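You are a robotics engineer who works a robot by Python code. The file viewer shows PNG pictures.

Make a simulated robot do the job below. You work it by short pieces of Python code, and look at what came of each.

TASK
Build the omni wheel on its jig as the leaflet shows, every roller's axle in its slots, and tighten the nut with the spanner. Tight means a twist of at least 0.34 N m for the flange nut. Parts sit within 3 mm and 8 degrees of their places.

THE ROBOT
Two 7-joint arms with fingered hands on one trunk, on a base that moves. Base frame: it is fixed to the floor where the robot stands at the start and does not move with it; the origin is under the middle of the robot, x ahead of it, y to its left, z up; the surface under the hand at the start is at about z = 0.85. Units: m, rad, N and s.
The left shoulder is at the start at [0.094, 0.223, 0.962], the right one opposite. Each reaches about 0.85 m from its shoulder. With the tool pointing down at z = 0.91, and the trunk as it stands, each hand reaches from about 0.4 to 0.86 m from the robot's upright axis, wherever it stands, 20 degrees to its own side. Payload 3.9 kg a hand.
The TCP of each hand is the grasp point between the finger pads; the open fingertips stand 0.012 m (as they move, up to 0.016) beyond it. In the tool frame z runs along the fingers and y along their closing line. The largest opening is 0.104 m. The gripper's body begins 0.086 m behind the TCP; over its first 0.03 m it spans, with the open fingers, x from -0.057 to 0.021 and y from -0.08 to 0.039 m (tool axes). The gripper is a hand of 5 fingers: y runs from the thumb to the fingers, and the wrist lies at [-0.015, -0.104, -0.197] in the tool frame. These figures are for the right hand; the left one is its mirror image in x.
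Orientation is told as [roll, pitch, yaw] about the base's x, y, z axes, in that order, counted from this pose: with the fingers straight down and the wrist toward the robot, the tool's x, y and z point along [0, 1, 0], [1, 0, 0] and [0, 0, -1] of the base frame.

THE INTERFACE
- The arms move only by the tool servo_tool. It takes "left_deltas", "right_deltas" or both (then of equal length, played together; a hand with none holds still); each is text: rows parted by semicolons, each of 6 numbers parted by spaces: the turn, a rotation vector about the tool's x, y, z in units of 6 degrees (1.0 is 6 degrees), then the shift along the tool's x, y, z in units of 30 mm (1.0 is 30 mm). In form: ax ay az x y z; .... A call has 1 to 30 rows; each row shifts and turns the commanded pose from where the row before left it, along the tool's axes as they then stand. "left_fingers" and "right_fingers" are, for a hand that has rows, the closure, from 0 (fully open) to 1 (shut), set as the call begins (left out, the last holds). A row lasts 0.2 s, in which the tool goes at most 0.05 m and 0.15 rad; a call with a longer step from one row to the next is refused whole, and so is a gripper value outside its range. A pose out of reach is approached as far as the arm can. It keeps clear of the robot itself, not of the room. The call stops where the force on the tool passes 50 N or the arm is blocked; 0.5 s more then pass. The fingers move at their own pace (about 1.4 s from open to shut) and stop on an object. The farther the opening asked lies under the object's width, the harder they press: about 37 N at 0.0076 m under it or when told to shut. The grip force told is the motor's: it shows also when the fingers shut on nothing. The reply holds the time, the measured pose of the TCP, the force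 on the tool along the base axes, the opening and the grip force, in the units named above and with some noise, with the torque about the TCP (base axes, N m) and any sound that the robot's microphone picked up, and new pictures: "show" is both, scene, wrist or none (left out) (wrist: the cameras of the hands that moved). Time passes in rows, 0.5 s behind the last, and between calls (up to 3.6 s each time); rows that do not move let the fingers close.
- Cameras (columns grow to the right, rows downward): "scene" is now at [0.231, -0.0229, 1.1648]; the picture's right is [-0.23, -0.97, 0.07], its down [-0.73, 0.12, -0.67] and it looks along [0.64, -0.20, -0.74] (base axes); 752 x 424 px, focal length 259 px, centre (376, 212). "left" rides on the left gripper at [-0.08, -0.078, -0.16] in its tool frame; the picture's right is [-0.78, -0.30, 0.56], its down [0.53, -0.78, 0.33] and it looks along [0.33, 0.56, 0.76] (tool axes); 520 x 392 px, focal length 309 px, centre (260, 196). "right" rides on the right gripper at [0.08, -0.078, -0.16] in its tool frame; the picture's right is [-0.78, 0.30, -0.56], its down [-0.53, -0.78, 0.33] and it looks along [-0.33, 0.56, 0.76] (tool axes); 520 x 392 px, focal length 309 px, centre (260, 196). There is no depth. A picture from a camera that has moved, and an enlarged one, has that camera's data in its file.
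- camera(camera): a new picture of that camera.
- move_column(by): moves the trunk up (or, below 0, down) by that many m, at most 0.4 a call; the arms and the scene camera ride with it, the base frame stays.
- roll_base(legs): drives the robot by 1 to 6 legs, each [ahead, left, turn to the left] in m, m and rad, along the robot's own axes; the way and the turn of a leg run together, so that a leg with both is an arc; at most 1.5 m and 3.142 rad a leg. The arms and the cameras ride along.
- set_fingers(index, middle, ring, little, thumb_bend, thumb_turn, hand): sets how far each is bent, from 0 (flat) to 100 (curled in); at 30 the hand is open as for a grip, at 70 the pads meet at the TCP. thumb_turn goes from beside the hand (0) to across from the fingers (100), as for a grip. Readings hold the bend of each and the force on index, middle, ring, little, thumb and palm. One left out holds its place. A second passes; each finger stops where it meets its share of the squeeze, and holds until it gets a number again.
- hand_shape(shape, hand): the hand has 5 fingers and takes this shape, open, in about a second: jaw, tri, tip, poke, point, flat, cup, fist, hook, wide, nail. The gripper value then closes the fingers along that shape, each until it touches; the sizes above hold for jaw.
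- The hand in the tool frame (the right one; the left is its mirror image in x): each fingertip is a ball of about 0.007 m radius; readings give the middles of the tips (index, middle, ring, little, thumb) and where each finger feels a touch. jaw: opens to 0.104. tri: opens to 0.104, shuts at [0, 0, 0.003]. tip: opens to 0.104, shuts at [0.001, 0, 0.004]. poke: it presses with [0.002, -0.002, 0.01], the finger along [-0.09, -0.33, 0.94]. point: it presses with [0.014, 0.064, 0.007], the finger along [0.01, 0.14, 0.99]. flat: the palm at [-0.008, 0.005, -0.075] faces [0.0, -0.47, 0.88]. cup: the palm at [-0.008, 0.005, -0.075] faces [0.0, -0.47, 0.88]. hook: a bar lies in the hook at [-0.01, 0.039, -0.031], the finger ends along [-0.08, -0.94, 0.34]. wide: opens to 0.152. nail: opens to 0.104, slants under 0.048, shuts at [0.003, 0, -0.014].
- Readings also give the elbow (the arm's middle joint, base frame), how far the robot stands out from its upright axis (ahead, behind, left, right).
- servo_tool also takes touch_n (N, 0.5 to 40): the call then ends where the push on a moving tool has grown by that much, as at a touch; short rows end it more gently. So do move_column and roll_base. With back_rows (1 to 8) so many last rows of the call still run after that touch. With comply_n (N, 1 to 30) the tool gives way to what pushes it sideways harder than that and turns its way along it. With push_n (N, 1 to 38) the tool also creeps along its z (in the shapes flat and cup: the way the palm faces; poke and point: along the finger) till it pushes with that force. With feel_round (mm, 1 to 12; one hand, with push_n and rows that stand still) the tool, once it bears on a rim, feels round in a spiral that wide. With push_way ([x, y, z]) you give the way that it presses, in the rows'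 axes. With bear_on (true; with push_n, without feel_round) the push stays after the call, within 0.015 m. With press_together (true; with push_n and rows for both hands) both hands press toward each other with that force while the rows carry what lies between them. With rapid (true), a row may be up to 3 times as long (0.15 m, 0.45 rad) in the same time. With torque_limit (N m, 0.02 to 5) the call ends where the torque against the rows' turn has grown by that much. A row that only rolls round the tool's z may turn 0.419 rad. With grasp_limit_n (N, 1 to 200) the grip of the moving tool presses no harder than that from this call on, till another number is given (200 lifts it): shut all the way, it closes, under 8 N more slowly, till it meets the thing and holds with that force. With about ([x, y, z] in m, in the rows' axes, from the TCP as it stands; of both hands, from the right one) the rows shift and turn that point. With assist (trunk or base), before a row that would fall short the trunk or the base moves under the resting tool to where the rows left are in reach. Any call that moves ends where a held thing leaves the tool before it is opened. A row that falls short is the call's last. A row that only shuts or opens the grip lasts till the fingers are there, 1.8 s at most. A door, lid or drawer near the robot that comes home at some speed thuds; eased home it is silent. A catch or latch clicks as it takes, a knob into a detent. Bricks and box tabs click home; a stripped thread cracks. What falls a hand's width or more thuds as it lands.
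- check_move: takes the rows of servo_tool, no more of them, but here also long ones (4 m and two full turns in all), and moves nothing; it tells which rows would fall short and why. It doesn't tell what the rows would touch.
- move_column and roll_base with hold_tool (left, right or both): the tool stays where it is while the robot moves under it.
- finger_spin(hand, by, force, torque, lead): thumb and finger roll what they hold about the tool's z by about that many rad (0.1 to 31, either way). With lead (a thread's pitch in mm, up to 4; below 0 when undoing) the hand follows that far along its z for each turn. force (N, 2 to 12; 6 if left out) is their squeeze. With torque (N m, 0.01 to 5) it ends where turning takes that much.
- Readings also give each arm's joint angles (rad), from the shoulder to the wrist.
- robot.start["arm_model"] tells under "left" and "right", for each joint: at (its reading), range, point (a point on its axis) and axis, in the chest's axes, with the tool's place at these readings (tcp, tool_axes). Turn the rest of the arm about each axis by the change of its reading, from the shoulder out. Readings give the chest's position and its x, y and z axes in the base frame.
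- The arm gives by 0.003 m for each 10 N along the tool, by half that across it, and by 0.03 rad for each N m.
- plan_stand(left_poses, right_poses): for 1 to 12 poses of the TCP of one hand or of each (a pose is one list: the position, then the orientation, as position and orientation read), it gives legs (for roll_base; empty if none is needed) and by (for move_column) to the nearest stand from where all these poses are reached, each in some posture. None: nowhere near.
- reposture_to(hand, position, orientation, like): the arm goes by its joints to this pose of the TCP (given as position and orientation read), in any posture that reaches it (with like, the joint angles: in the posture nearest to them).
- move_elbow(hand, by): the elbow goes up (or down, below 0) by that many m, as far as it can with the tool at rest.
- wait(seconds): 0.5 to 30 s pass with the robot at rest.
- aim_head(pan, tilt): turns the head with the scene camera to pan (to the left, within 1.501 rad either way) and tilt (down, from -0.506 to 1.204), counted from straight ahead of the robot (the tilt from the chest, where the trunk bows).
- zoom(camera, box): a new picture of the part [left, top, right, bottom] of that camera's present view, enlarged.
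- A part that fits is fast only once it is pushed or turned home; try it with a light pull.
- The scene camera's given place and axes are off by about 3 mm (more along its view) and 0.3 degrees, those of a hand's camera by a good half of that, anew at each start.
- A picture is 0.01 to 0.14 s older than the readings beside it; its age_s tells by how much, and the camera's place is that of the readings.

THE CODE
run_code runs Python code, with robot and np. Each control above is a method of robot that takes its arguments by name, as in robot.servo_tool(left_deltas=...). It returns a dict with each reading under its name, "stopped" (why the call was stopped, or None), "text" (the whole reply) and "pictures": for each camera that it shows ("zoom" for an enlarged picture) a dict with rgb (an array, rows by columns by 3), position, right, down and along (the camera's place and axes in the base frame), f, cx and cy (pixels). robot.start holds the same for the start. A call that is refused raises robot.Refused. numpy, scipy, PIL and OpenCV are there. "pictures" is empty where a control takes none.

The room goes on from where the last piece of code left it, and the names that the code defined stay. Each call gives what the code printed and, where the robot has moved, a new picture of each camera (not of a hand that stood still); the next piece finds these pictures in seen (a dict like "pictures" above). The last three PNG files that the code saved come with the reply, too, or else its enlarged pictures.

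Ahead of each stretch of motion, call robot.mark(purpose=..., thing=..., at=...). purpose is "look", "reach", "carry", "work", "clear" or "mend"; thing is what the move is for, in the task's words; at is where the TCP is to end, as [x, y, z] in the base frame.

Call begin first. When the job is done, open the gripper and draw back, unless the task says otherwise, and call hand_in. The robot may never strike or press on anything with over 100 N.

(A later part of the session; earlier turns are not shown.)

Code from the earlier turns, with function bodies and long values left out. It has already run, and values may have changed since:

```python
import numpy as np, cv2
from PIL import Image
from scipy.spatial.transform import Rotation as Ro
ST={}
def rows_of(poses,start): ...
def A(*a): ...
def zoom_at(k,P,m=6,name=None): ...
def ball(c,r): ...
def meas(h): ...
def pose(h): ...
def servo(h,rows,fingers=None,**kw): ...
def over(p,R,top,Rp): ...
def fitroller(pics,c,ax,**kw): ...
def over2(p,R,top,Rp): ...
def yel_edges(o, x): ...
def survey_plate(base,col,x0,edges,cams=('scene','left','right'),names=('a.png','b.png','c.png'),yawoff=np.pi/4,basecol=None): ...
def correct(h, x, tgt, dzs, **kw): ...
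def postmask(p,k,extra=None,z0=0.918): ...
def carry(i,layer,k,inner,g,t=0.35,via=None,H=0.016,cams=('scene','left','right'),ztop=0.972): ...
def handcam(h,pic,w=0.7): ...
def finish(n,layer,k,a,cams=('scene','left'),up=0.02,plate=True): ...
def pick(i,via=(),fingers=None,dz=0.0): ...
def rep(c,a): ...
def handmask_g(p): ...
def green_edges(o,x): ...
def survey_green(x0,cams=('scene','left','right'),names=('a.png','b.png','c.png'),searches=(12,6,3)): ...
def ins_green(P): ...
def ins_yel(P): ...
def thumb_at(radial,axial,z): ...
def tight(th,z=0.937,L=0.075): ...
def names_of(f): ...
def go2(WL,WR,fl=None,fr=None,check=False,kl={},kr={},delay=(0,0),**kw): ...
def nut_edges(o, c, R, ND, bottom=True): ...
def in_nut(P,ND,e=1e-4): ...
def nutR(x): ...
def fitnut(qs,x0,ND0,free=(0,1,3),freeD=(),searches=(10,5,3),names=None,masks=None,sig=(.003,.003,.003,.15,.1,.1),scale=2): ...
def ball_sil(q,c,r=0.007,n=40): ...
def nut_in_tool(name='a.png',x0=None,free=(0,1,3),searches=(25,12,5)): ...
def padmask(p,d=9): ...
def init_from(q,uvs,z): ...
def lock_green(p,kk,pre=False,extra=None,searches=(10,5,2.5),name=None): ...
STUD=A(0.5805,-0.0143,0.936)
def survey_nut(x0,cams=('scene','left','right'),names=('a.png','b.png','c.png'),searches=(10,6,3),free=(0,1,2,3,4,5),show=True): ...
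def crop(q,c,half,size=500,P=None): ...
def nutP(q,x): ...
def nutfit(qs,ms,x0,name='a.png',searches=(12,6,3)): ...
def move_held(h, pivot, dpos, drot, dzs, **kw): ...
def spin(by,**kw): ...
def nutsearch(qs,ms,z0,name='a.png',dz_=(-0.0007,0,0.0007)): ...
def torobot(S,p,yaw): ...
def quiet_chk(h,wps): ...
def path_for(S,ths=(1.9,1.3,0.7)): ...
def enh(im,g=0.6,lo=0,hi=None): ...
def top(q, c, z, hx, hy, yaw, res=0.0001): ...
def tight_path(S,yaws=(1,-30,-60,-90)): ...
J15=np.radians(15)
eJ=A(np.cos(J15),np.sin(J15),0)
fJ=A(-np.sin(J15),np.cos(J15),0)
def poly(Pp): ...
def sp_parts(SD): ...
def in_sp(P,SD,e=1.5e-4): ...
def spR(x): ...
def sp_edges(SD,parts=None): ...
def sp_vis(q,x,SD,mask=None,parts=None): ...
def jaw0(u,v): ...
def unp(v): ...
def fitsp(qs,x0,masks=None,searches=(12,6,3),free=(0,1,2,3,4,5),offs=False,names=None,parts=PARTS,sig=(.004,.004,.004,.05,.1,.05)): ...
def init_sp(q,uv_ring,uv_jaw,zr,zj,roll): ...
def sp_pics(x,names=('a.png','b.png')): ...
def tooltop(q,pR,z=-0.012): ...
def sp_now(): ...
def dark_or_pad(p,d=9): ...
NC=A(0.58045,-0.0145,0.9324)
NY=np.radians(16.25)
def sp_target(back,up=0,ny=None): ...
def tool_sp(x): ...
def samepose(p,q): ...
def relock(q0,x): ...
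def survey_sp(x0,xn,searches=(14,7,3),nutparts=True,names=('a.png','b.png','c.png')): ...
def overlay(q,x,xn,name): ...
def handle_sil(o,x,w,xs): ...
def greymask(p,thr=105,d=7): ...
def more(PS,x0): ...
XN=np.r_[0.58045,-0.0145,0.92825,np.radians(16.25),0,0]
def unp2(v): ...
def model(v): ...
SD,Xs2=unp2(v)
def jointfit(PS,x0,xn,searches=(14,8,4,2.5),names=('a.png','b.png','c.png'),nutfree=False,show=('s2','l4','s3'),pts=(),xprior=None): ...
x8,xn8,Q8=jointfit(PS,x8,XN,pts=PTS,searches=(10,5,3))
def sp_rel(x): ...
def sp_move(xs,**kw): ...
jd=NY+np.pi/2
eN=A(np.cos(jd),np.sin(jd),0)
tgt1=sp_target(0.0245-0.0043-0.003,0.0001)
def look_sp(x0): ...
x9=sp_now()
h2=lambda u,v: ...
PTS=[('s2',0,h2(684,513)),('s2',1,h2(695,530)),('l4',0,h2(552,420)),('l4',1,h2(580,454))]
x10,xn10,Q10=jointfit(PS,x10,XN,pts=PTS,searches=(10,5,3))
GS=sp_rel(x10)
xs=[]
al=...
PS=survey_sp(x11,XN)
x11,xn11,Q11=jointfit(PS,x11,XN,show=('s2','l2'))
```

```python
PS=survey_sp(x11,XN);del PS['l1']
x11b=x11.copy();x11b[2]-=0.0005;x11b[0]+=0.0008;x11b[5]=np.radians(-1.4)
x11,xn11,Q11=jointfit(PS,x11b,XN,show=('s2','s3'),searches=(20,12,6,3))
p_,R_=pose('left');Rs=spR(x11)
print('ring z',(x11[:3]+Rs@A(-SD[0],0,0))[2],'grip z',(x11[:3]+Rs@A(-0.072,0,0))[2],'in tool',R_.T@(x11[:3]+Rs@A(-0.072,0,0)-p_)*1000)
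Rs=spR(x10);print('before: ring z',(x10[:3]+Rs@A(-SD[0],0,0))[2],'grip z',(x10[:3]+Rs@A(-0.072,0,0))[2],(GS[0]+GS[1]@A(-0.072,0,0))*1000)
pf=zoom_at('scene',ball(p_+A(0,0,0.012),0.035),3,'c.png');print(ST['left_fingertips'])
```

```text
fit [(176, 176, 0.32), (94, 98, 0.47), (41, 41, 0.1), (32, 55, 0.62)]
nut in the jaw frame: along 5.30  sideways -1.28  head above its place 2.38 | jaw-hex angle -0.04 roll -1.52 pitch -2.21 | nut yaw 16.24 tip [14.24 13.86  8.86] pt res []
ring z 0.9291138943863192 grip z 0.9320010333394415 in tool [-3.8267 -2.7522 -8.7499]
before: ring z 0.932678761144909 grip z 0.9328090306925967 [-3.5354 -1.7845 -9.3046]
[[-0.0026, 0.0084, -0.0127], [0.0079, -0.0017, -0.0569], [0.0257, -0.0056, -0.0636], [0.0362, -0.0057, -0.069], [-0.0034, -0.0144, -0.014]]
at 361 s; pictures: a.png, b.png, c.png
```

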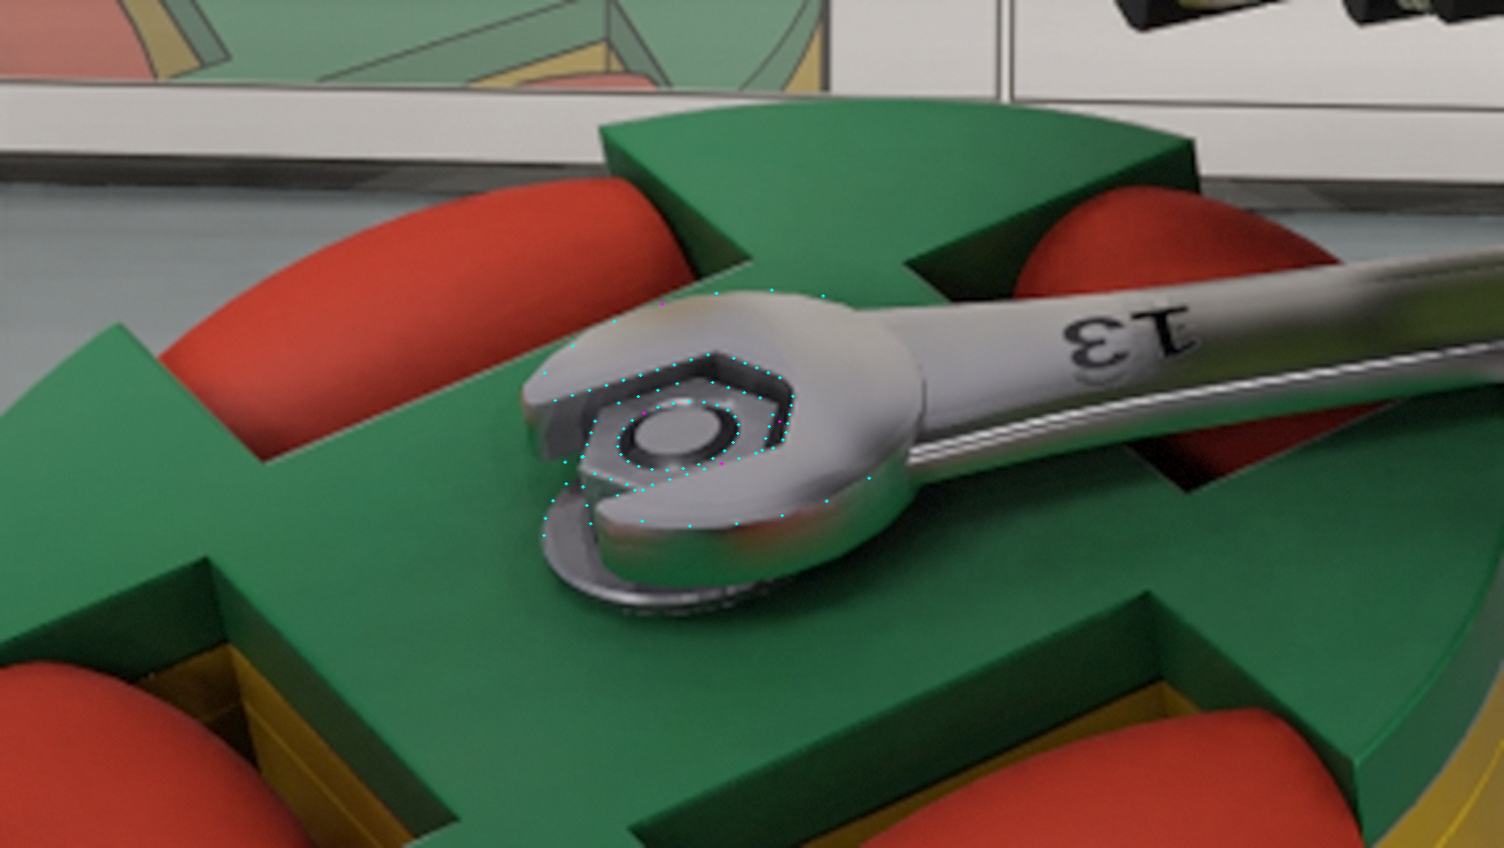

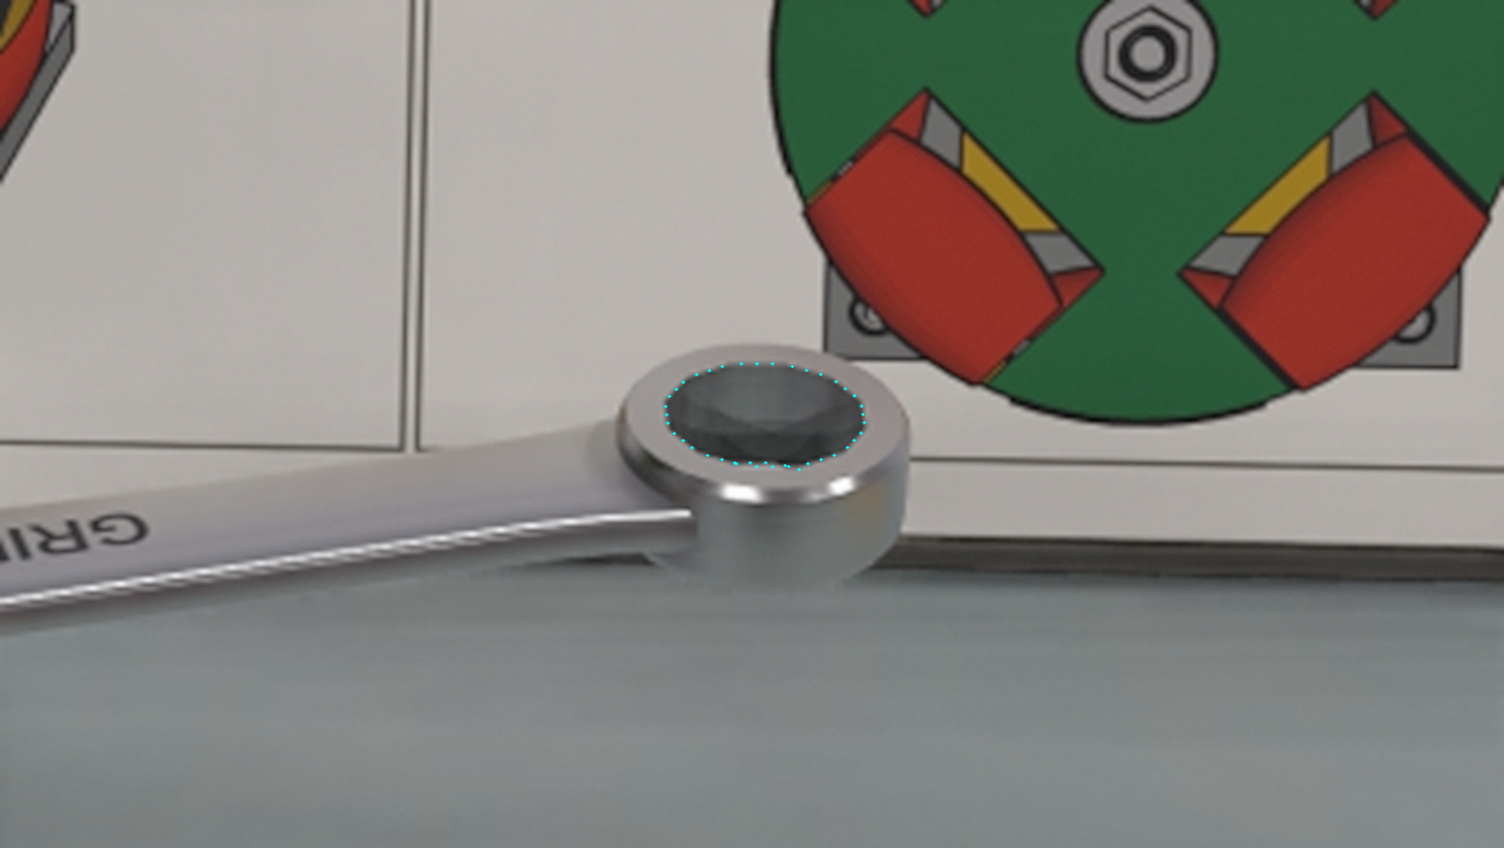

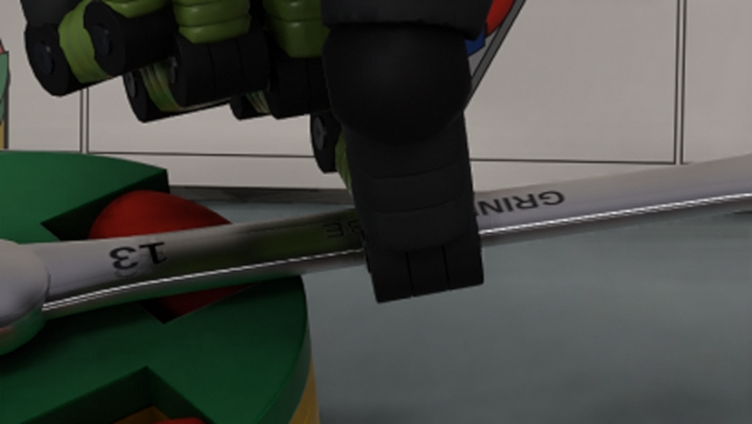

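```python
def nut_torque(r=None):
    p,R=meas('left');F=np.array(ST['left_contact_force']);T=np.array(ST['left_torque']);out=[np.cross(p-NC,F)[2],T[2]]
    if r is not None and r.get('left_mean force') is not None: out.append(np.cross(p-NC,np.array(r['left_mean force']))[2])
    return np.round(out,3)
def turn_sp(degs,pitch=(),still=0,**kw):
    p,R=pose('left');poses=[]
    for i,d in enumerate(degs):
        if i<len(pitch):
            g=p+R@A(-0.003,-0.002,-0.009);ax=np.cross([0,0,1.],R@GS[1][:,0]);ax/=np.linalg.norm(ax);Q=Ro.from_rotvec(ax*np.radians(pitch[i])).as_matrix();p=g+Q@(p-g);R=Q@R
        Q=Ro.from_rotvec([0,0,-np.radians(d)]).as_matrix();p=NC+Q@(p-NC);R=Q@R;poses.append((p,R))
    rows=list(rows_of(poses,pose('left')))+[np.zeros(6)]*still
    r=servo('left',rows,**kw)
    print('  lever*force, own torque, lever*mean force:',nut_torque(r),'mean F',r.get('left_mean force'),[l for l in r['text'].split('\n') if any(w in l for w in ('sound','heard','micro','crack'))]);return r
def look_turn(x0,xn0,**kw):
    PS=survey_sp(x0,xn0);del PS['l1']
    return jointfit(PS,x0,xn0,show=('s2','s1'),nutfree=True,**kw)
x11[:3]+=A(0.0009,0.0003,-0.0006);GS=sp_rel(x11)
robot.mark(purpose='work',thing='flange nut, with the spanner',at=[0.55,-0.083,0.923])
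r=turn_sp([1,1.2,1.2,1.2,1.2,1.2,1.2,1.2,1.2,1.2,1.2,1.2],pitch=(0.7,0.5),still=3,touch_n=4)
x12=sp_now();PS=survey_sp(x12,XN);Image.fromarray(PS['s2']['rgb']).resize((1504,848),Image.BICUBIC).save('a.png')
```

```text
left t 364.6 pos [ 0.5663 -0.0872  0.9241] ori [-0.025  0.14  -0.224] F [ 0.7 -0.1 -0.8] T [0.   0.03 0.  ] w 0.0065 gf 5.2 ff [7.1 0.  0.  0.  4.4 0.1] stop None
    ['left_touch: [[-0.0025, 0.0043, -0.0098], -, -, -, [0.001, -0.0077, -0.0085]]']
  lever*force, own torque, lever*mean force: [0.052 0.    0.063] mean F [0.79, -0.36, -0.29] []
at 365 s; pictures: scene, left, a.png
```

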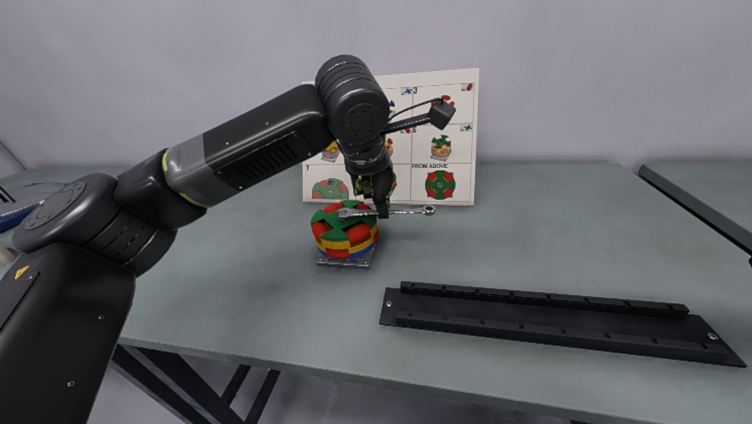

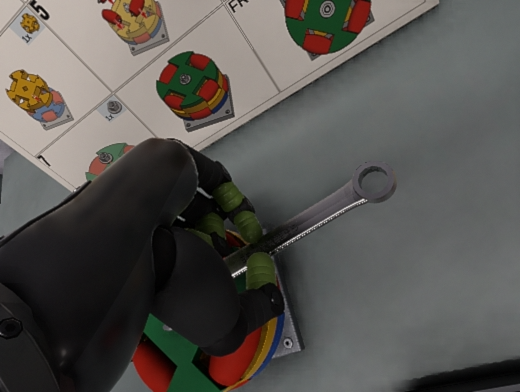

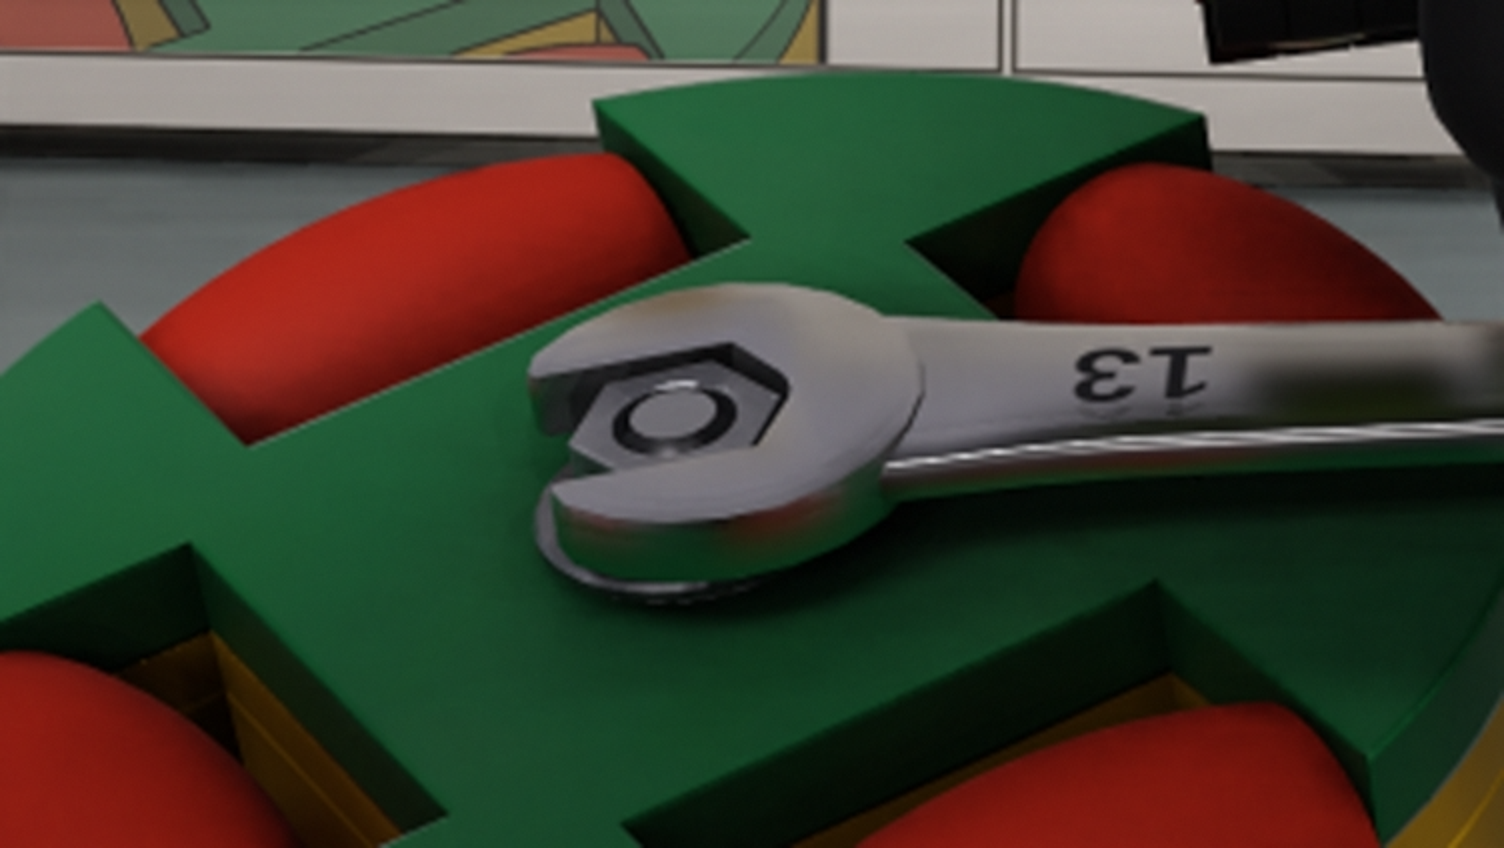

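```python
LOG=[]
def rec(r,xn_guess):
    x,xn_,Q=look_turn(sp_now(),np.r_[XN[:3],np.radians(xn_guess),0,0],searches=(16,10,5,3));LOG.append((np.degrees(meas('left')[1][1,1]),np.degrees(xn_[3]),nut_torque(r)));return x,np.degrees(xn_[3])
x12,ny=rec(r,8)
r=turn_sp([1.6]*14,still=3,touch_n=3.5)
x13=sp_now();x13,ny=rec(r,np.degrees(x13[3]+J15)-90+6)
```

```text
fit [(168, 169, 0.33), (94, 98, 0.52), (25, 43, 0.72), (21, 55, 0.85)]
nut in the jaw frame: along 5.12  sideways -2.65  head above its place 2.96 | jaw-hex angle -4.94 roll -0.15 pitch -1.77 | nut yaw 7.42 tip [14.24 13.86  8.86] pt res []
left t 367.4 pos [ 0.5483 -0.0809  0.922 ] ori [-0.018  0.145 -0.501] F [ 1.1 -1.4 -0.5] T [ 0.01  0.05 -0.02] w 0.0067 gf 5.1 ff [7.6 0.  0.1 0.  4.6 0. ] stop stopped in row 11 (left hand): the force on the tool changed by as much as was asked; the commanded pose now lies on the row's line, as far along as the tool got
    ['left_touch: [[-0.0023, 0.0045, -0.0097], -, -, -, [0.0001, -0.0079, -0.0084]]']
  lever*force, own torque, lever*mean force: [ 0.118 -0.02 ] mean F None []
fit [(155, 155, 0.35), (83, 91, 0.46), (26, 45, 1.46), (28, 55, 1.08)]
nut in the jaw frame: along 5.70  sideways -1.83  head above its place 2.43 | jaw-hex angle -3.64 roll 0.13 pitch -1.50 | nut yaw -9.49 tip [14.24 13.86  8.86] pt res []
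at 367 s; pictures: scene, left, a.png, b.png
```

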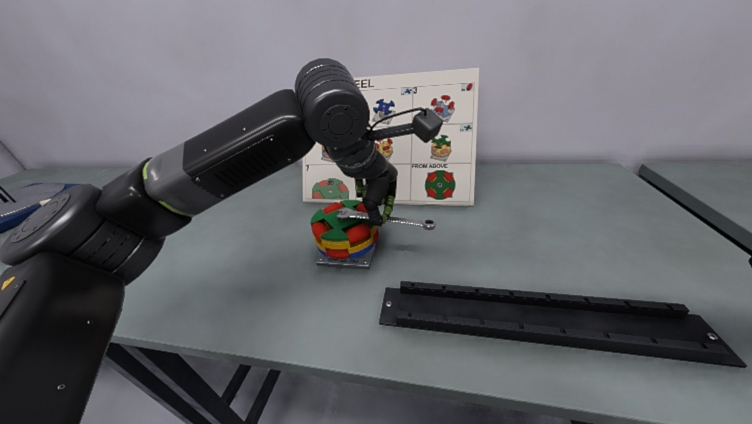

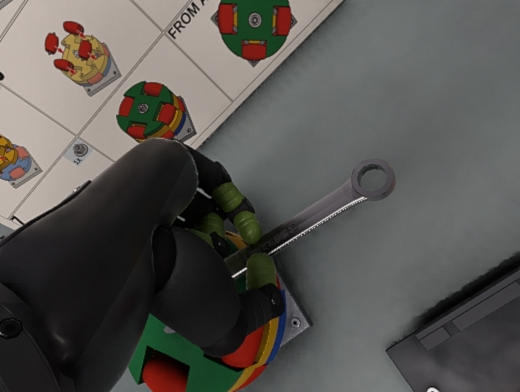

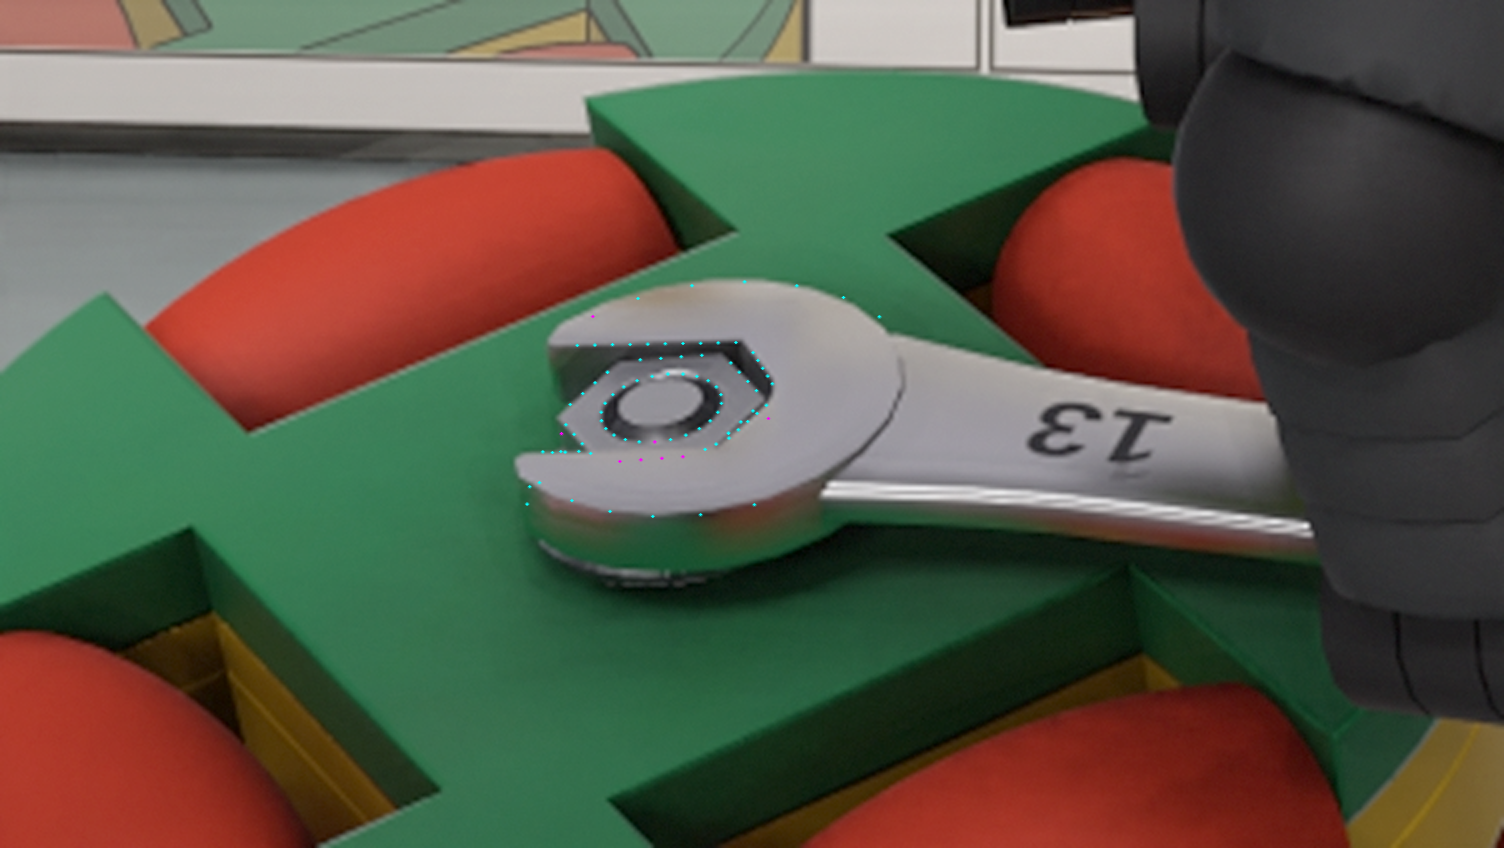

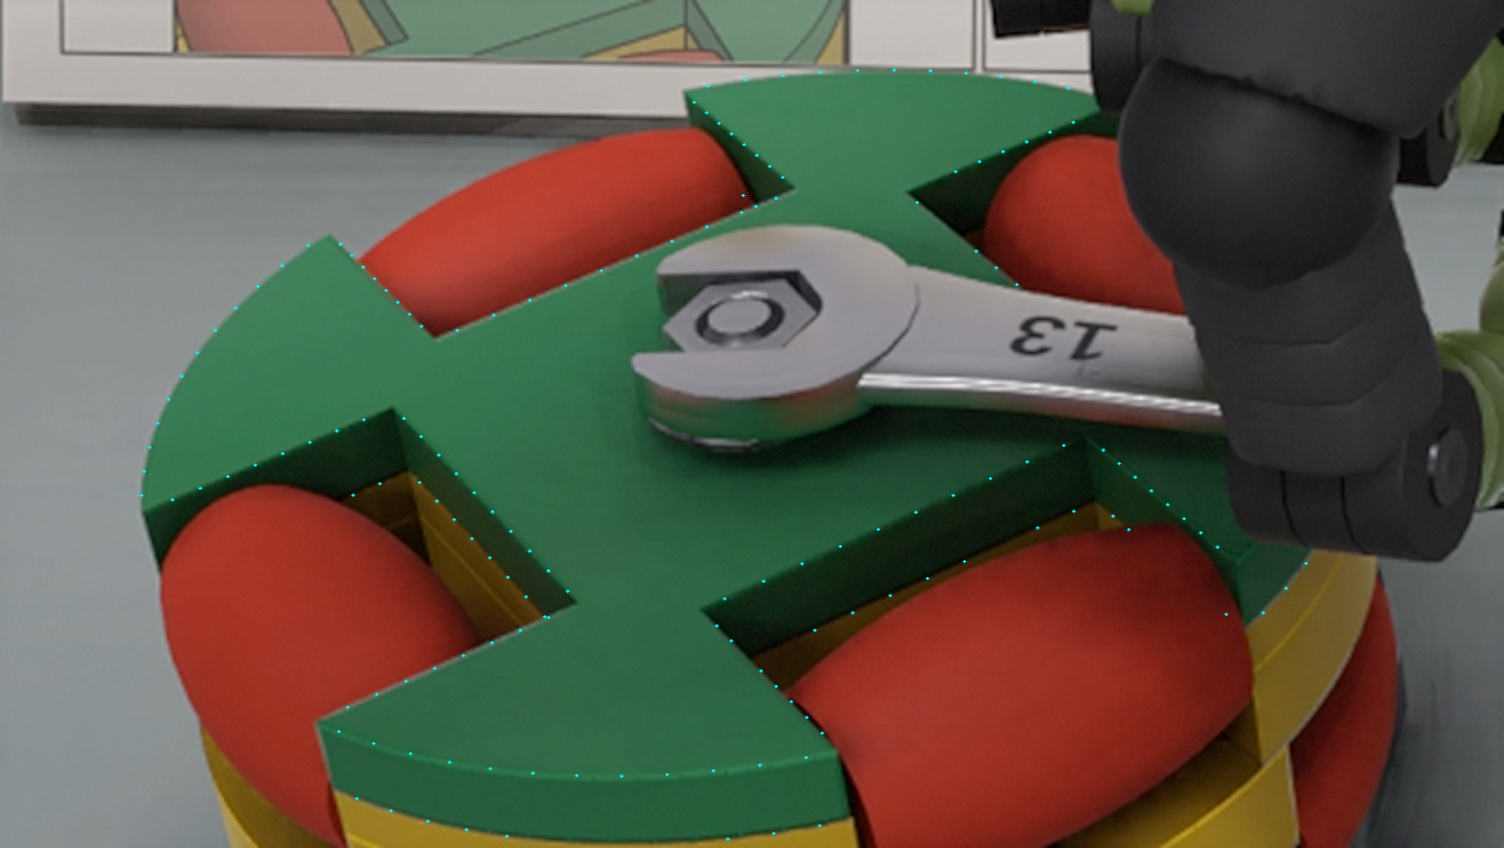

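```python
r=turn_sp([1,1,1,0.8,0.7],still=4,touch_n=6)
x14,ny=rec(r,ny-2)
```

```text
left t 369.4 pos [ 0.5434 -0.08    0.9231] ori [-0.022  0.145 -0.578] F [ 2.4 -5.8 -0.8] T [0.06 0.06 0.02] w 0.0067 gf 4.6 ff [9.1 0.1 0.1 0.  3.7 0.1] stop None
    ['left_touch: [[-0.0017, 0.0037, -0.0094], -, -, -, [0.0, -0.0075, -0.008]]']
  lever*force, own torque, lever*mean force: [0.372 0.02  0.286] mean F [2.05, -4.09, -0.85] []
fit [(149, 150, 0.44), (84, 92, 0.53), (28, 45, 1.04), (27, 55, 1.0)]
nut in the jaw frame: along 6.13  sideways -3.01  head above its place 3.24 | jaw-hex angle -3.97 roll 0.73 pitch -1.48 | nut yaw -12.42 tip [14.24 13.86  8.86] pt res []
at 369 s; pictures: scene, left, a.png, b.png
```

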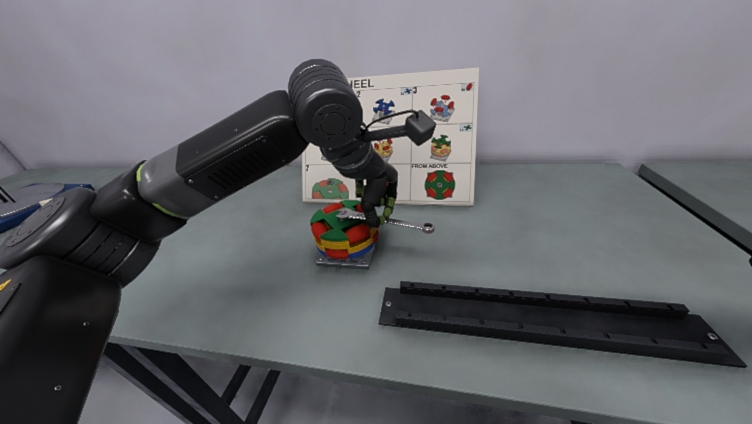

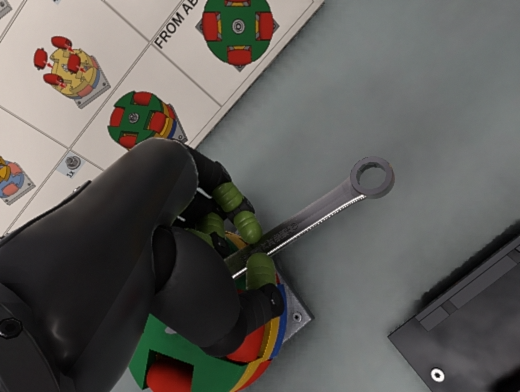

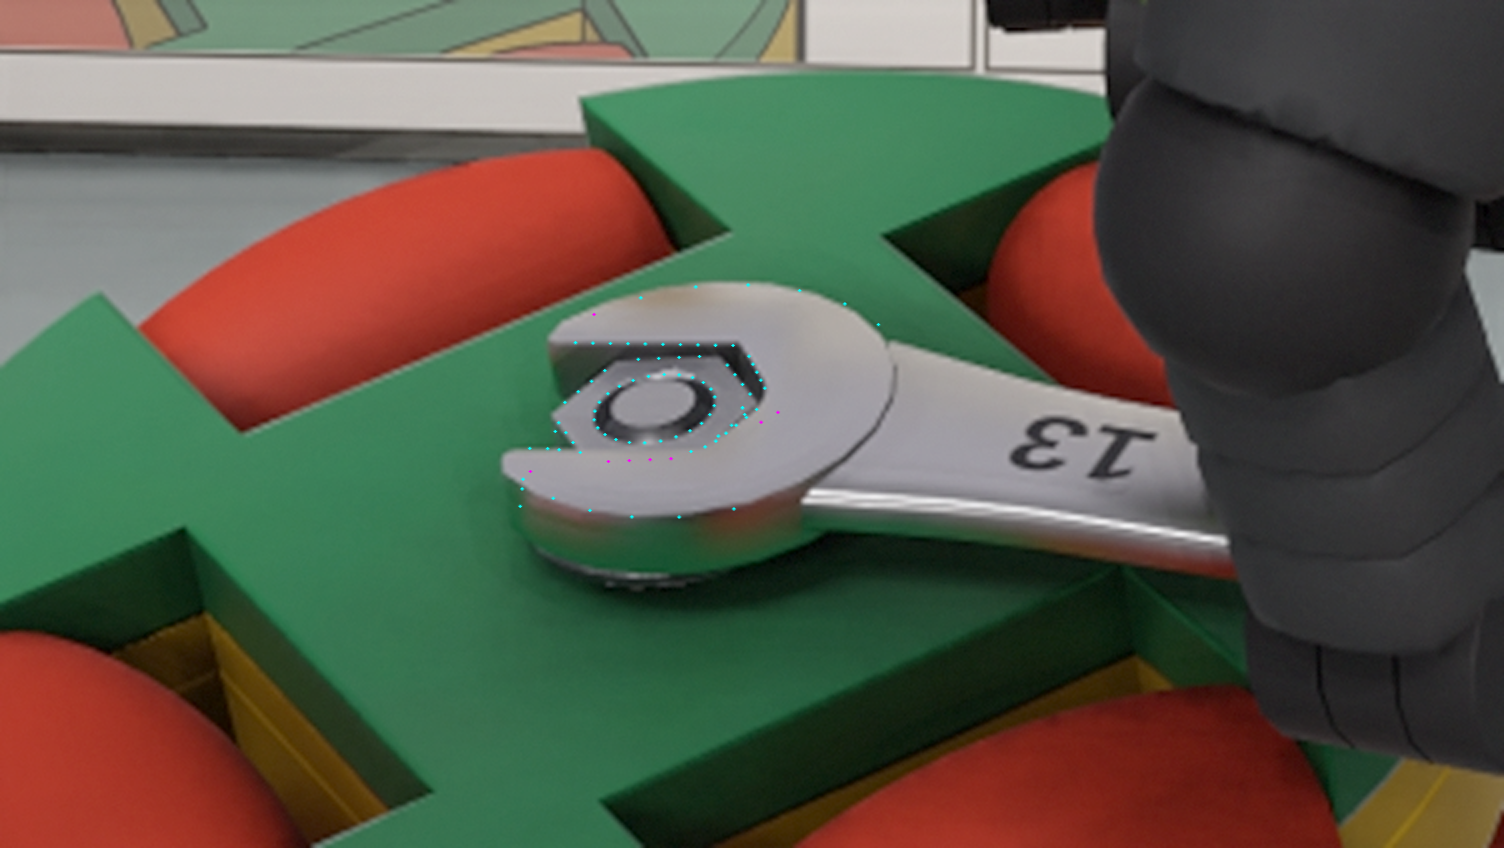

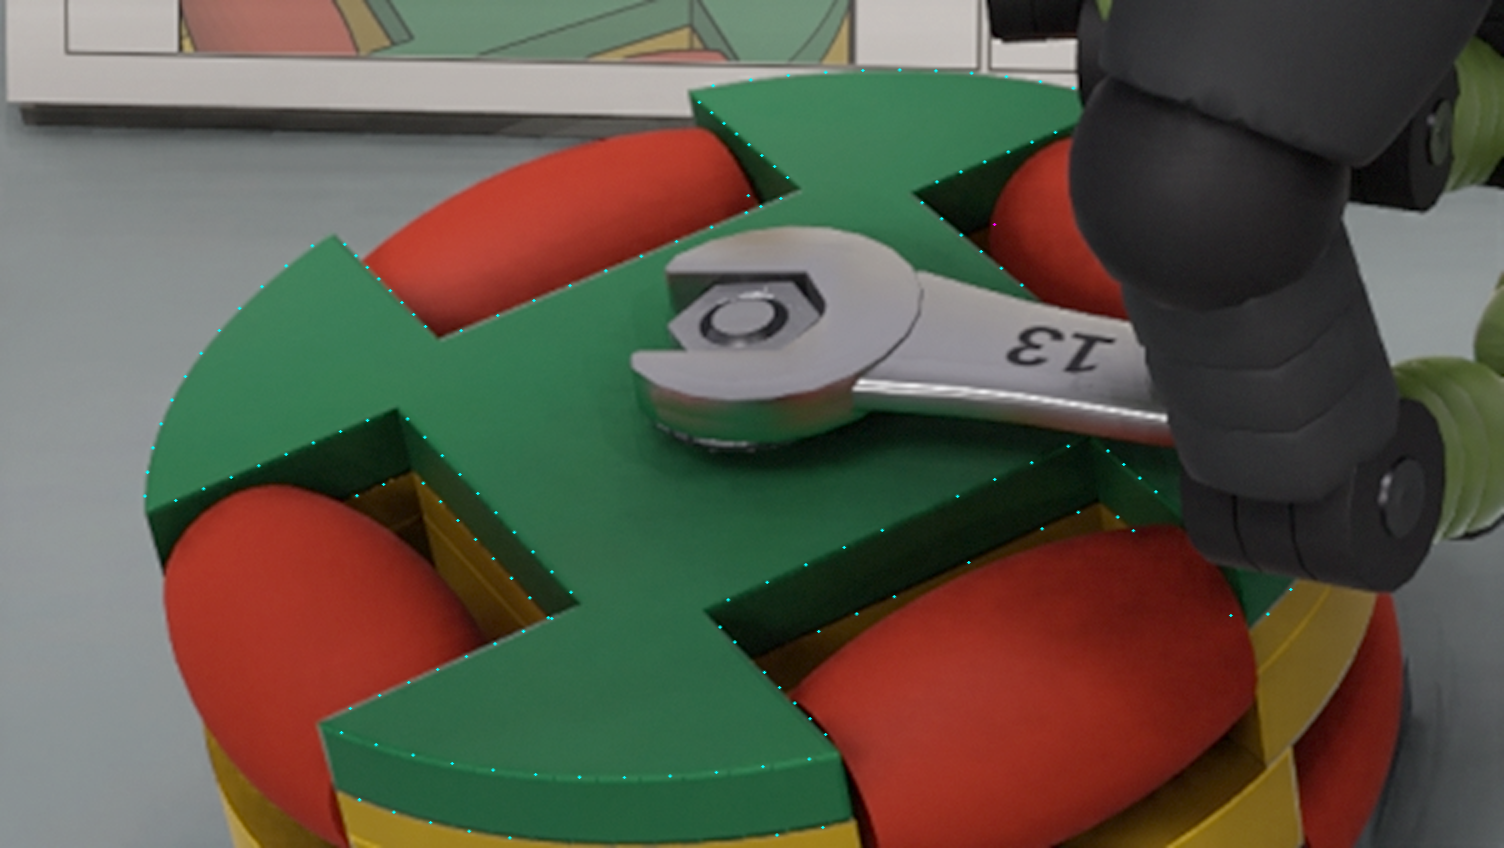

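```python
def turn_sp2(degs,out=0,still=0,**kw):
    p,R=pose('left');poses=[]
    for i,d in enumerate(degs):
        Q=Ro.from_rotvec([0,0,-np.radians(d)]).as_matrix();p=NC+Q@(p-NC);R=Q@R
        e=p-NC;e[2]=0;p=p+e/np.linalg.norm(e)*out/len(degs);poses.append((p,R))
    r=servo('left',list(rows_of(poses,pose('left')))+[np.zeros(6)]*still,**kw)
    e=p-NC;e[2]=0;e/=np.linalg.norm(e);mf=r.get('left_mean force')
    print('  lever*force, own torque, lever*mean force:',nut_torque(r),'mean F',mf,'radial',None if mf is None else round(np.array(mf)@e,2),[l for l in r['text'].split('\n') if any(w in l for w in ('sound','heard','micro','crack'))]);return r
r=turn_sp2([1.2]*8+[0.8,0.6],out=0.0006,still=5,touch_n=4.5)
x15,ny=rec(r,ny-9)
```

```text
left t 372.6 pos [ 0.5318 -0.0708  0.9218] ori [-0.02   0.143 -0.775] F [ 3.1 -3.3 -0.1] T [0.06 0.06 0.03] w 0.0068 gf 5.0 ff [9.8 0.1 0.  0.1 3.1 0. ] stop None
    ['left_touch: [[-0.0015, 0.0047, -0.0104], -, -, -, [0.0009, -0.0069, -0.0084]]']
  lever*force, own torque, lever*mean force: [0.335 0.03  0.386] mean F [3.44, -3.95, -0.82] radial 0.73 []
fit [(123, 123, 0.46), (88, 95, 0.71), (21, 47, 1.26), (19, 55, 1.27)]
nut in the jaw frame: along 5.52  sideways -0.83  head above its place 1.93 | jaw-hex angle -5.91 roll 0.55 pitch -1.60 | nut yaw -22.16 tip [14.24 13.86  8.86] pt res []
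at 373 s; pictures: scene, left, a.png, b.png
```

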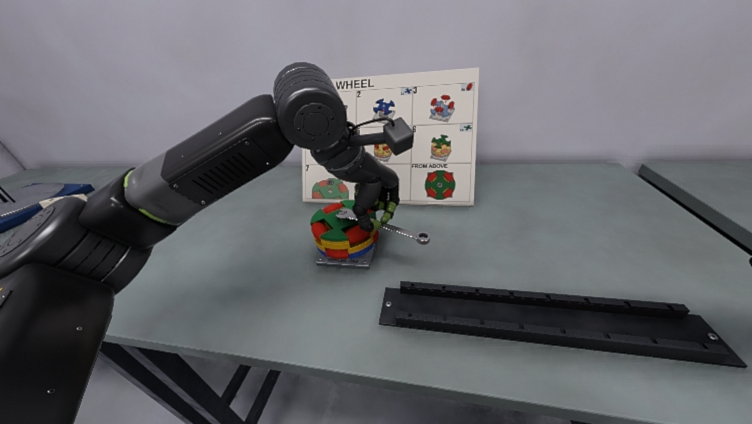

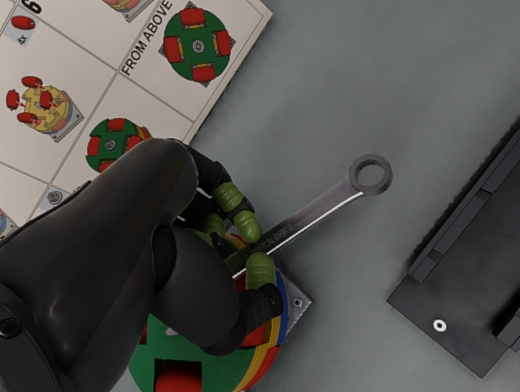

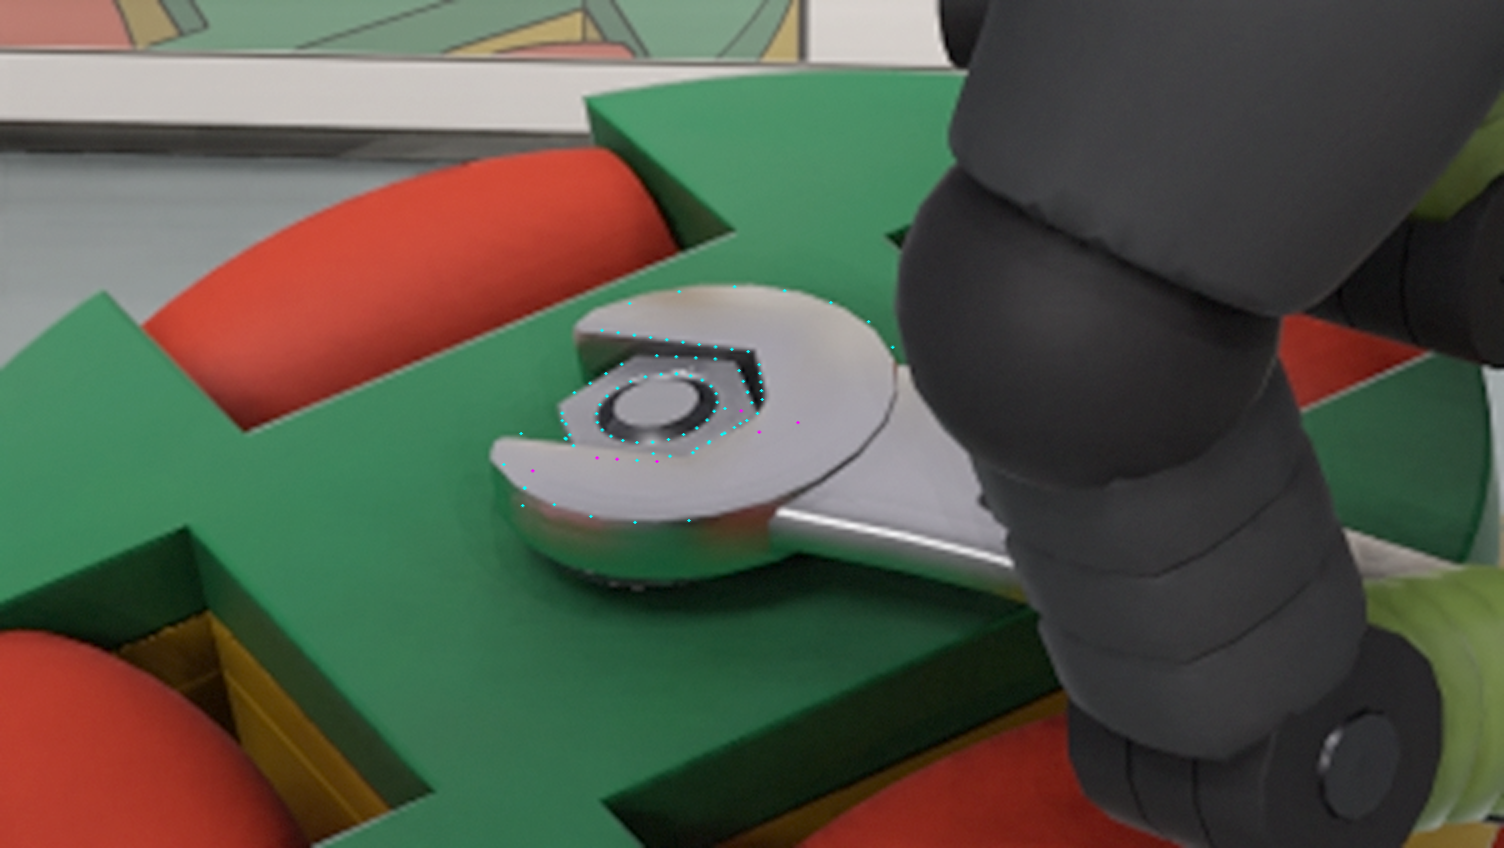

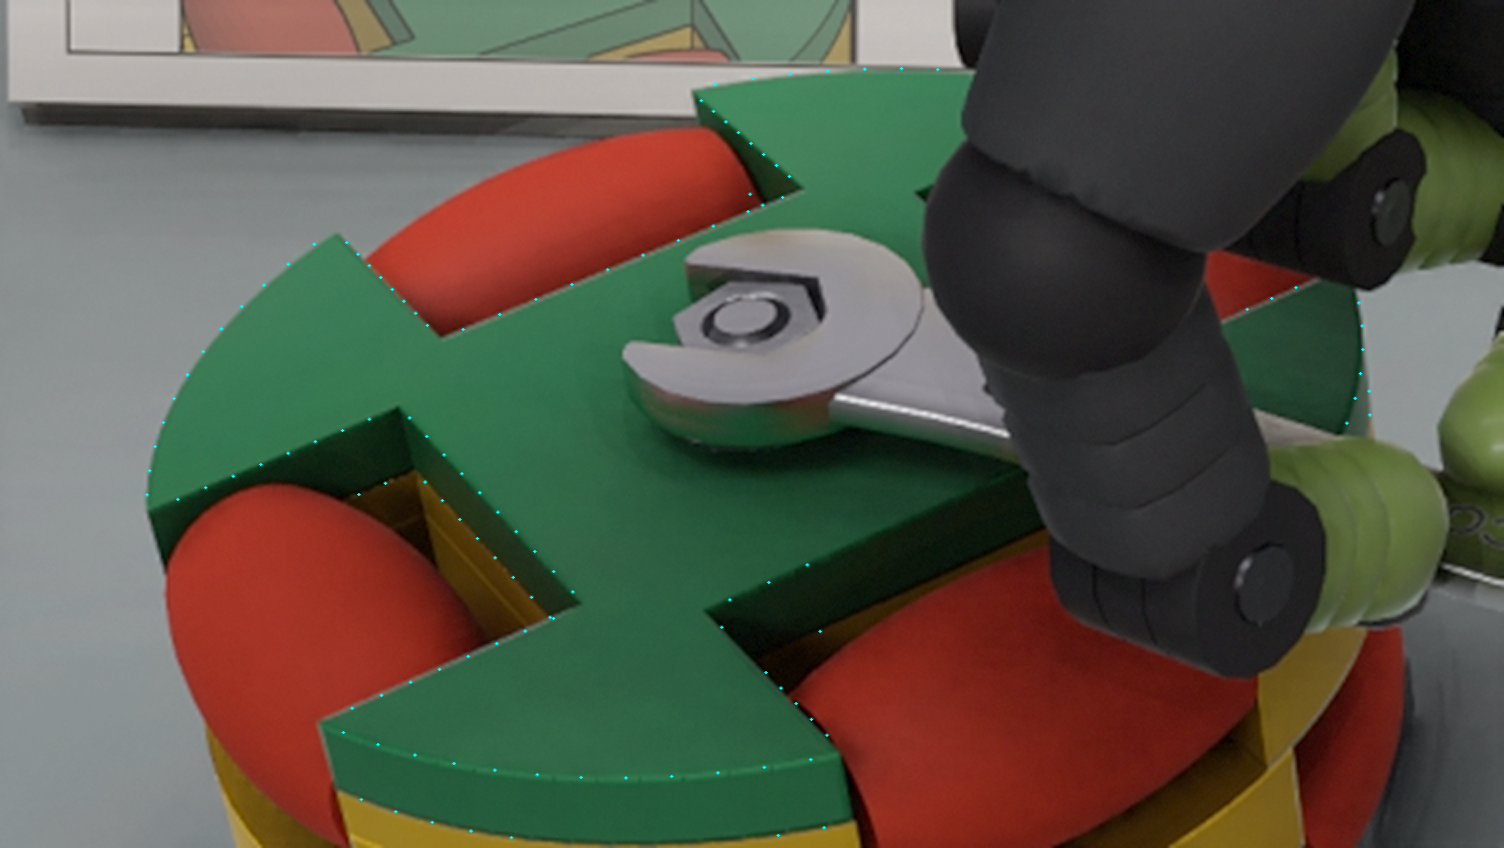

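```python
r=turn_sp2([1.2]*6+[1.0,0.8,0.5],out=0.0002,still=6,touch_n=3.5)
x16,ny=rec(r,ny-8.5)
print(ST['left_fingertips'],ST['left_torque'])
```

```text
left t 375.8 pos [ 0.5242 -0.0621  0.9233] ori [-0.026  0.14  -0.941] F [ 4.1 -5.  -0.4] T [0.05 0.05 0.04] w 0.007 gf 5.2 ff [10.4  0.   0.   0.   1.8  0. ] stop None
    ['left_touch: [[-0.0028, 0.0061, -0.0103], -, -, -, [0.0011, -0.0065, -0.0076]]']
  lever*force, own torque, lever*mean force: [0.476 0.04  0.515] mean F [4.31, -5.51, -0.37] radial 0.19 []
fit [(120, 120, 0.58), (53, 95, 0.75), (22, 47, 1.11), (20, 55, 1.97)]
nut in the jaw frame: along 7.26  sideways -0.59  head above its place 1.69 | jaw-hex angle -9.32 roll -0.75 pitch -1.63 | nut yaw -28.18 tip [14.24 13.86  8.86] pt res []
[[-0.0035, 0.0096, -0.0133], [0.0079, -0.0017, -0.0569], [0.0257, -0.0056, -0.0636], [0.0362, -0.0057, -0.069], [-0.0029, -0.0128, -0.0155]] [0.05, 0.05, 0.04]
at 376 s; pictures: scene, left, a.png, b.png
```

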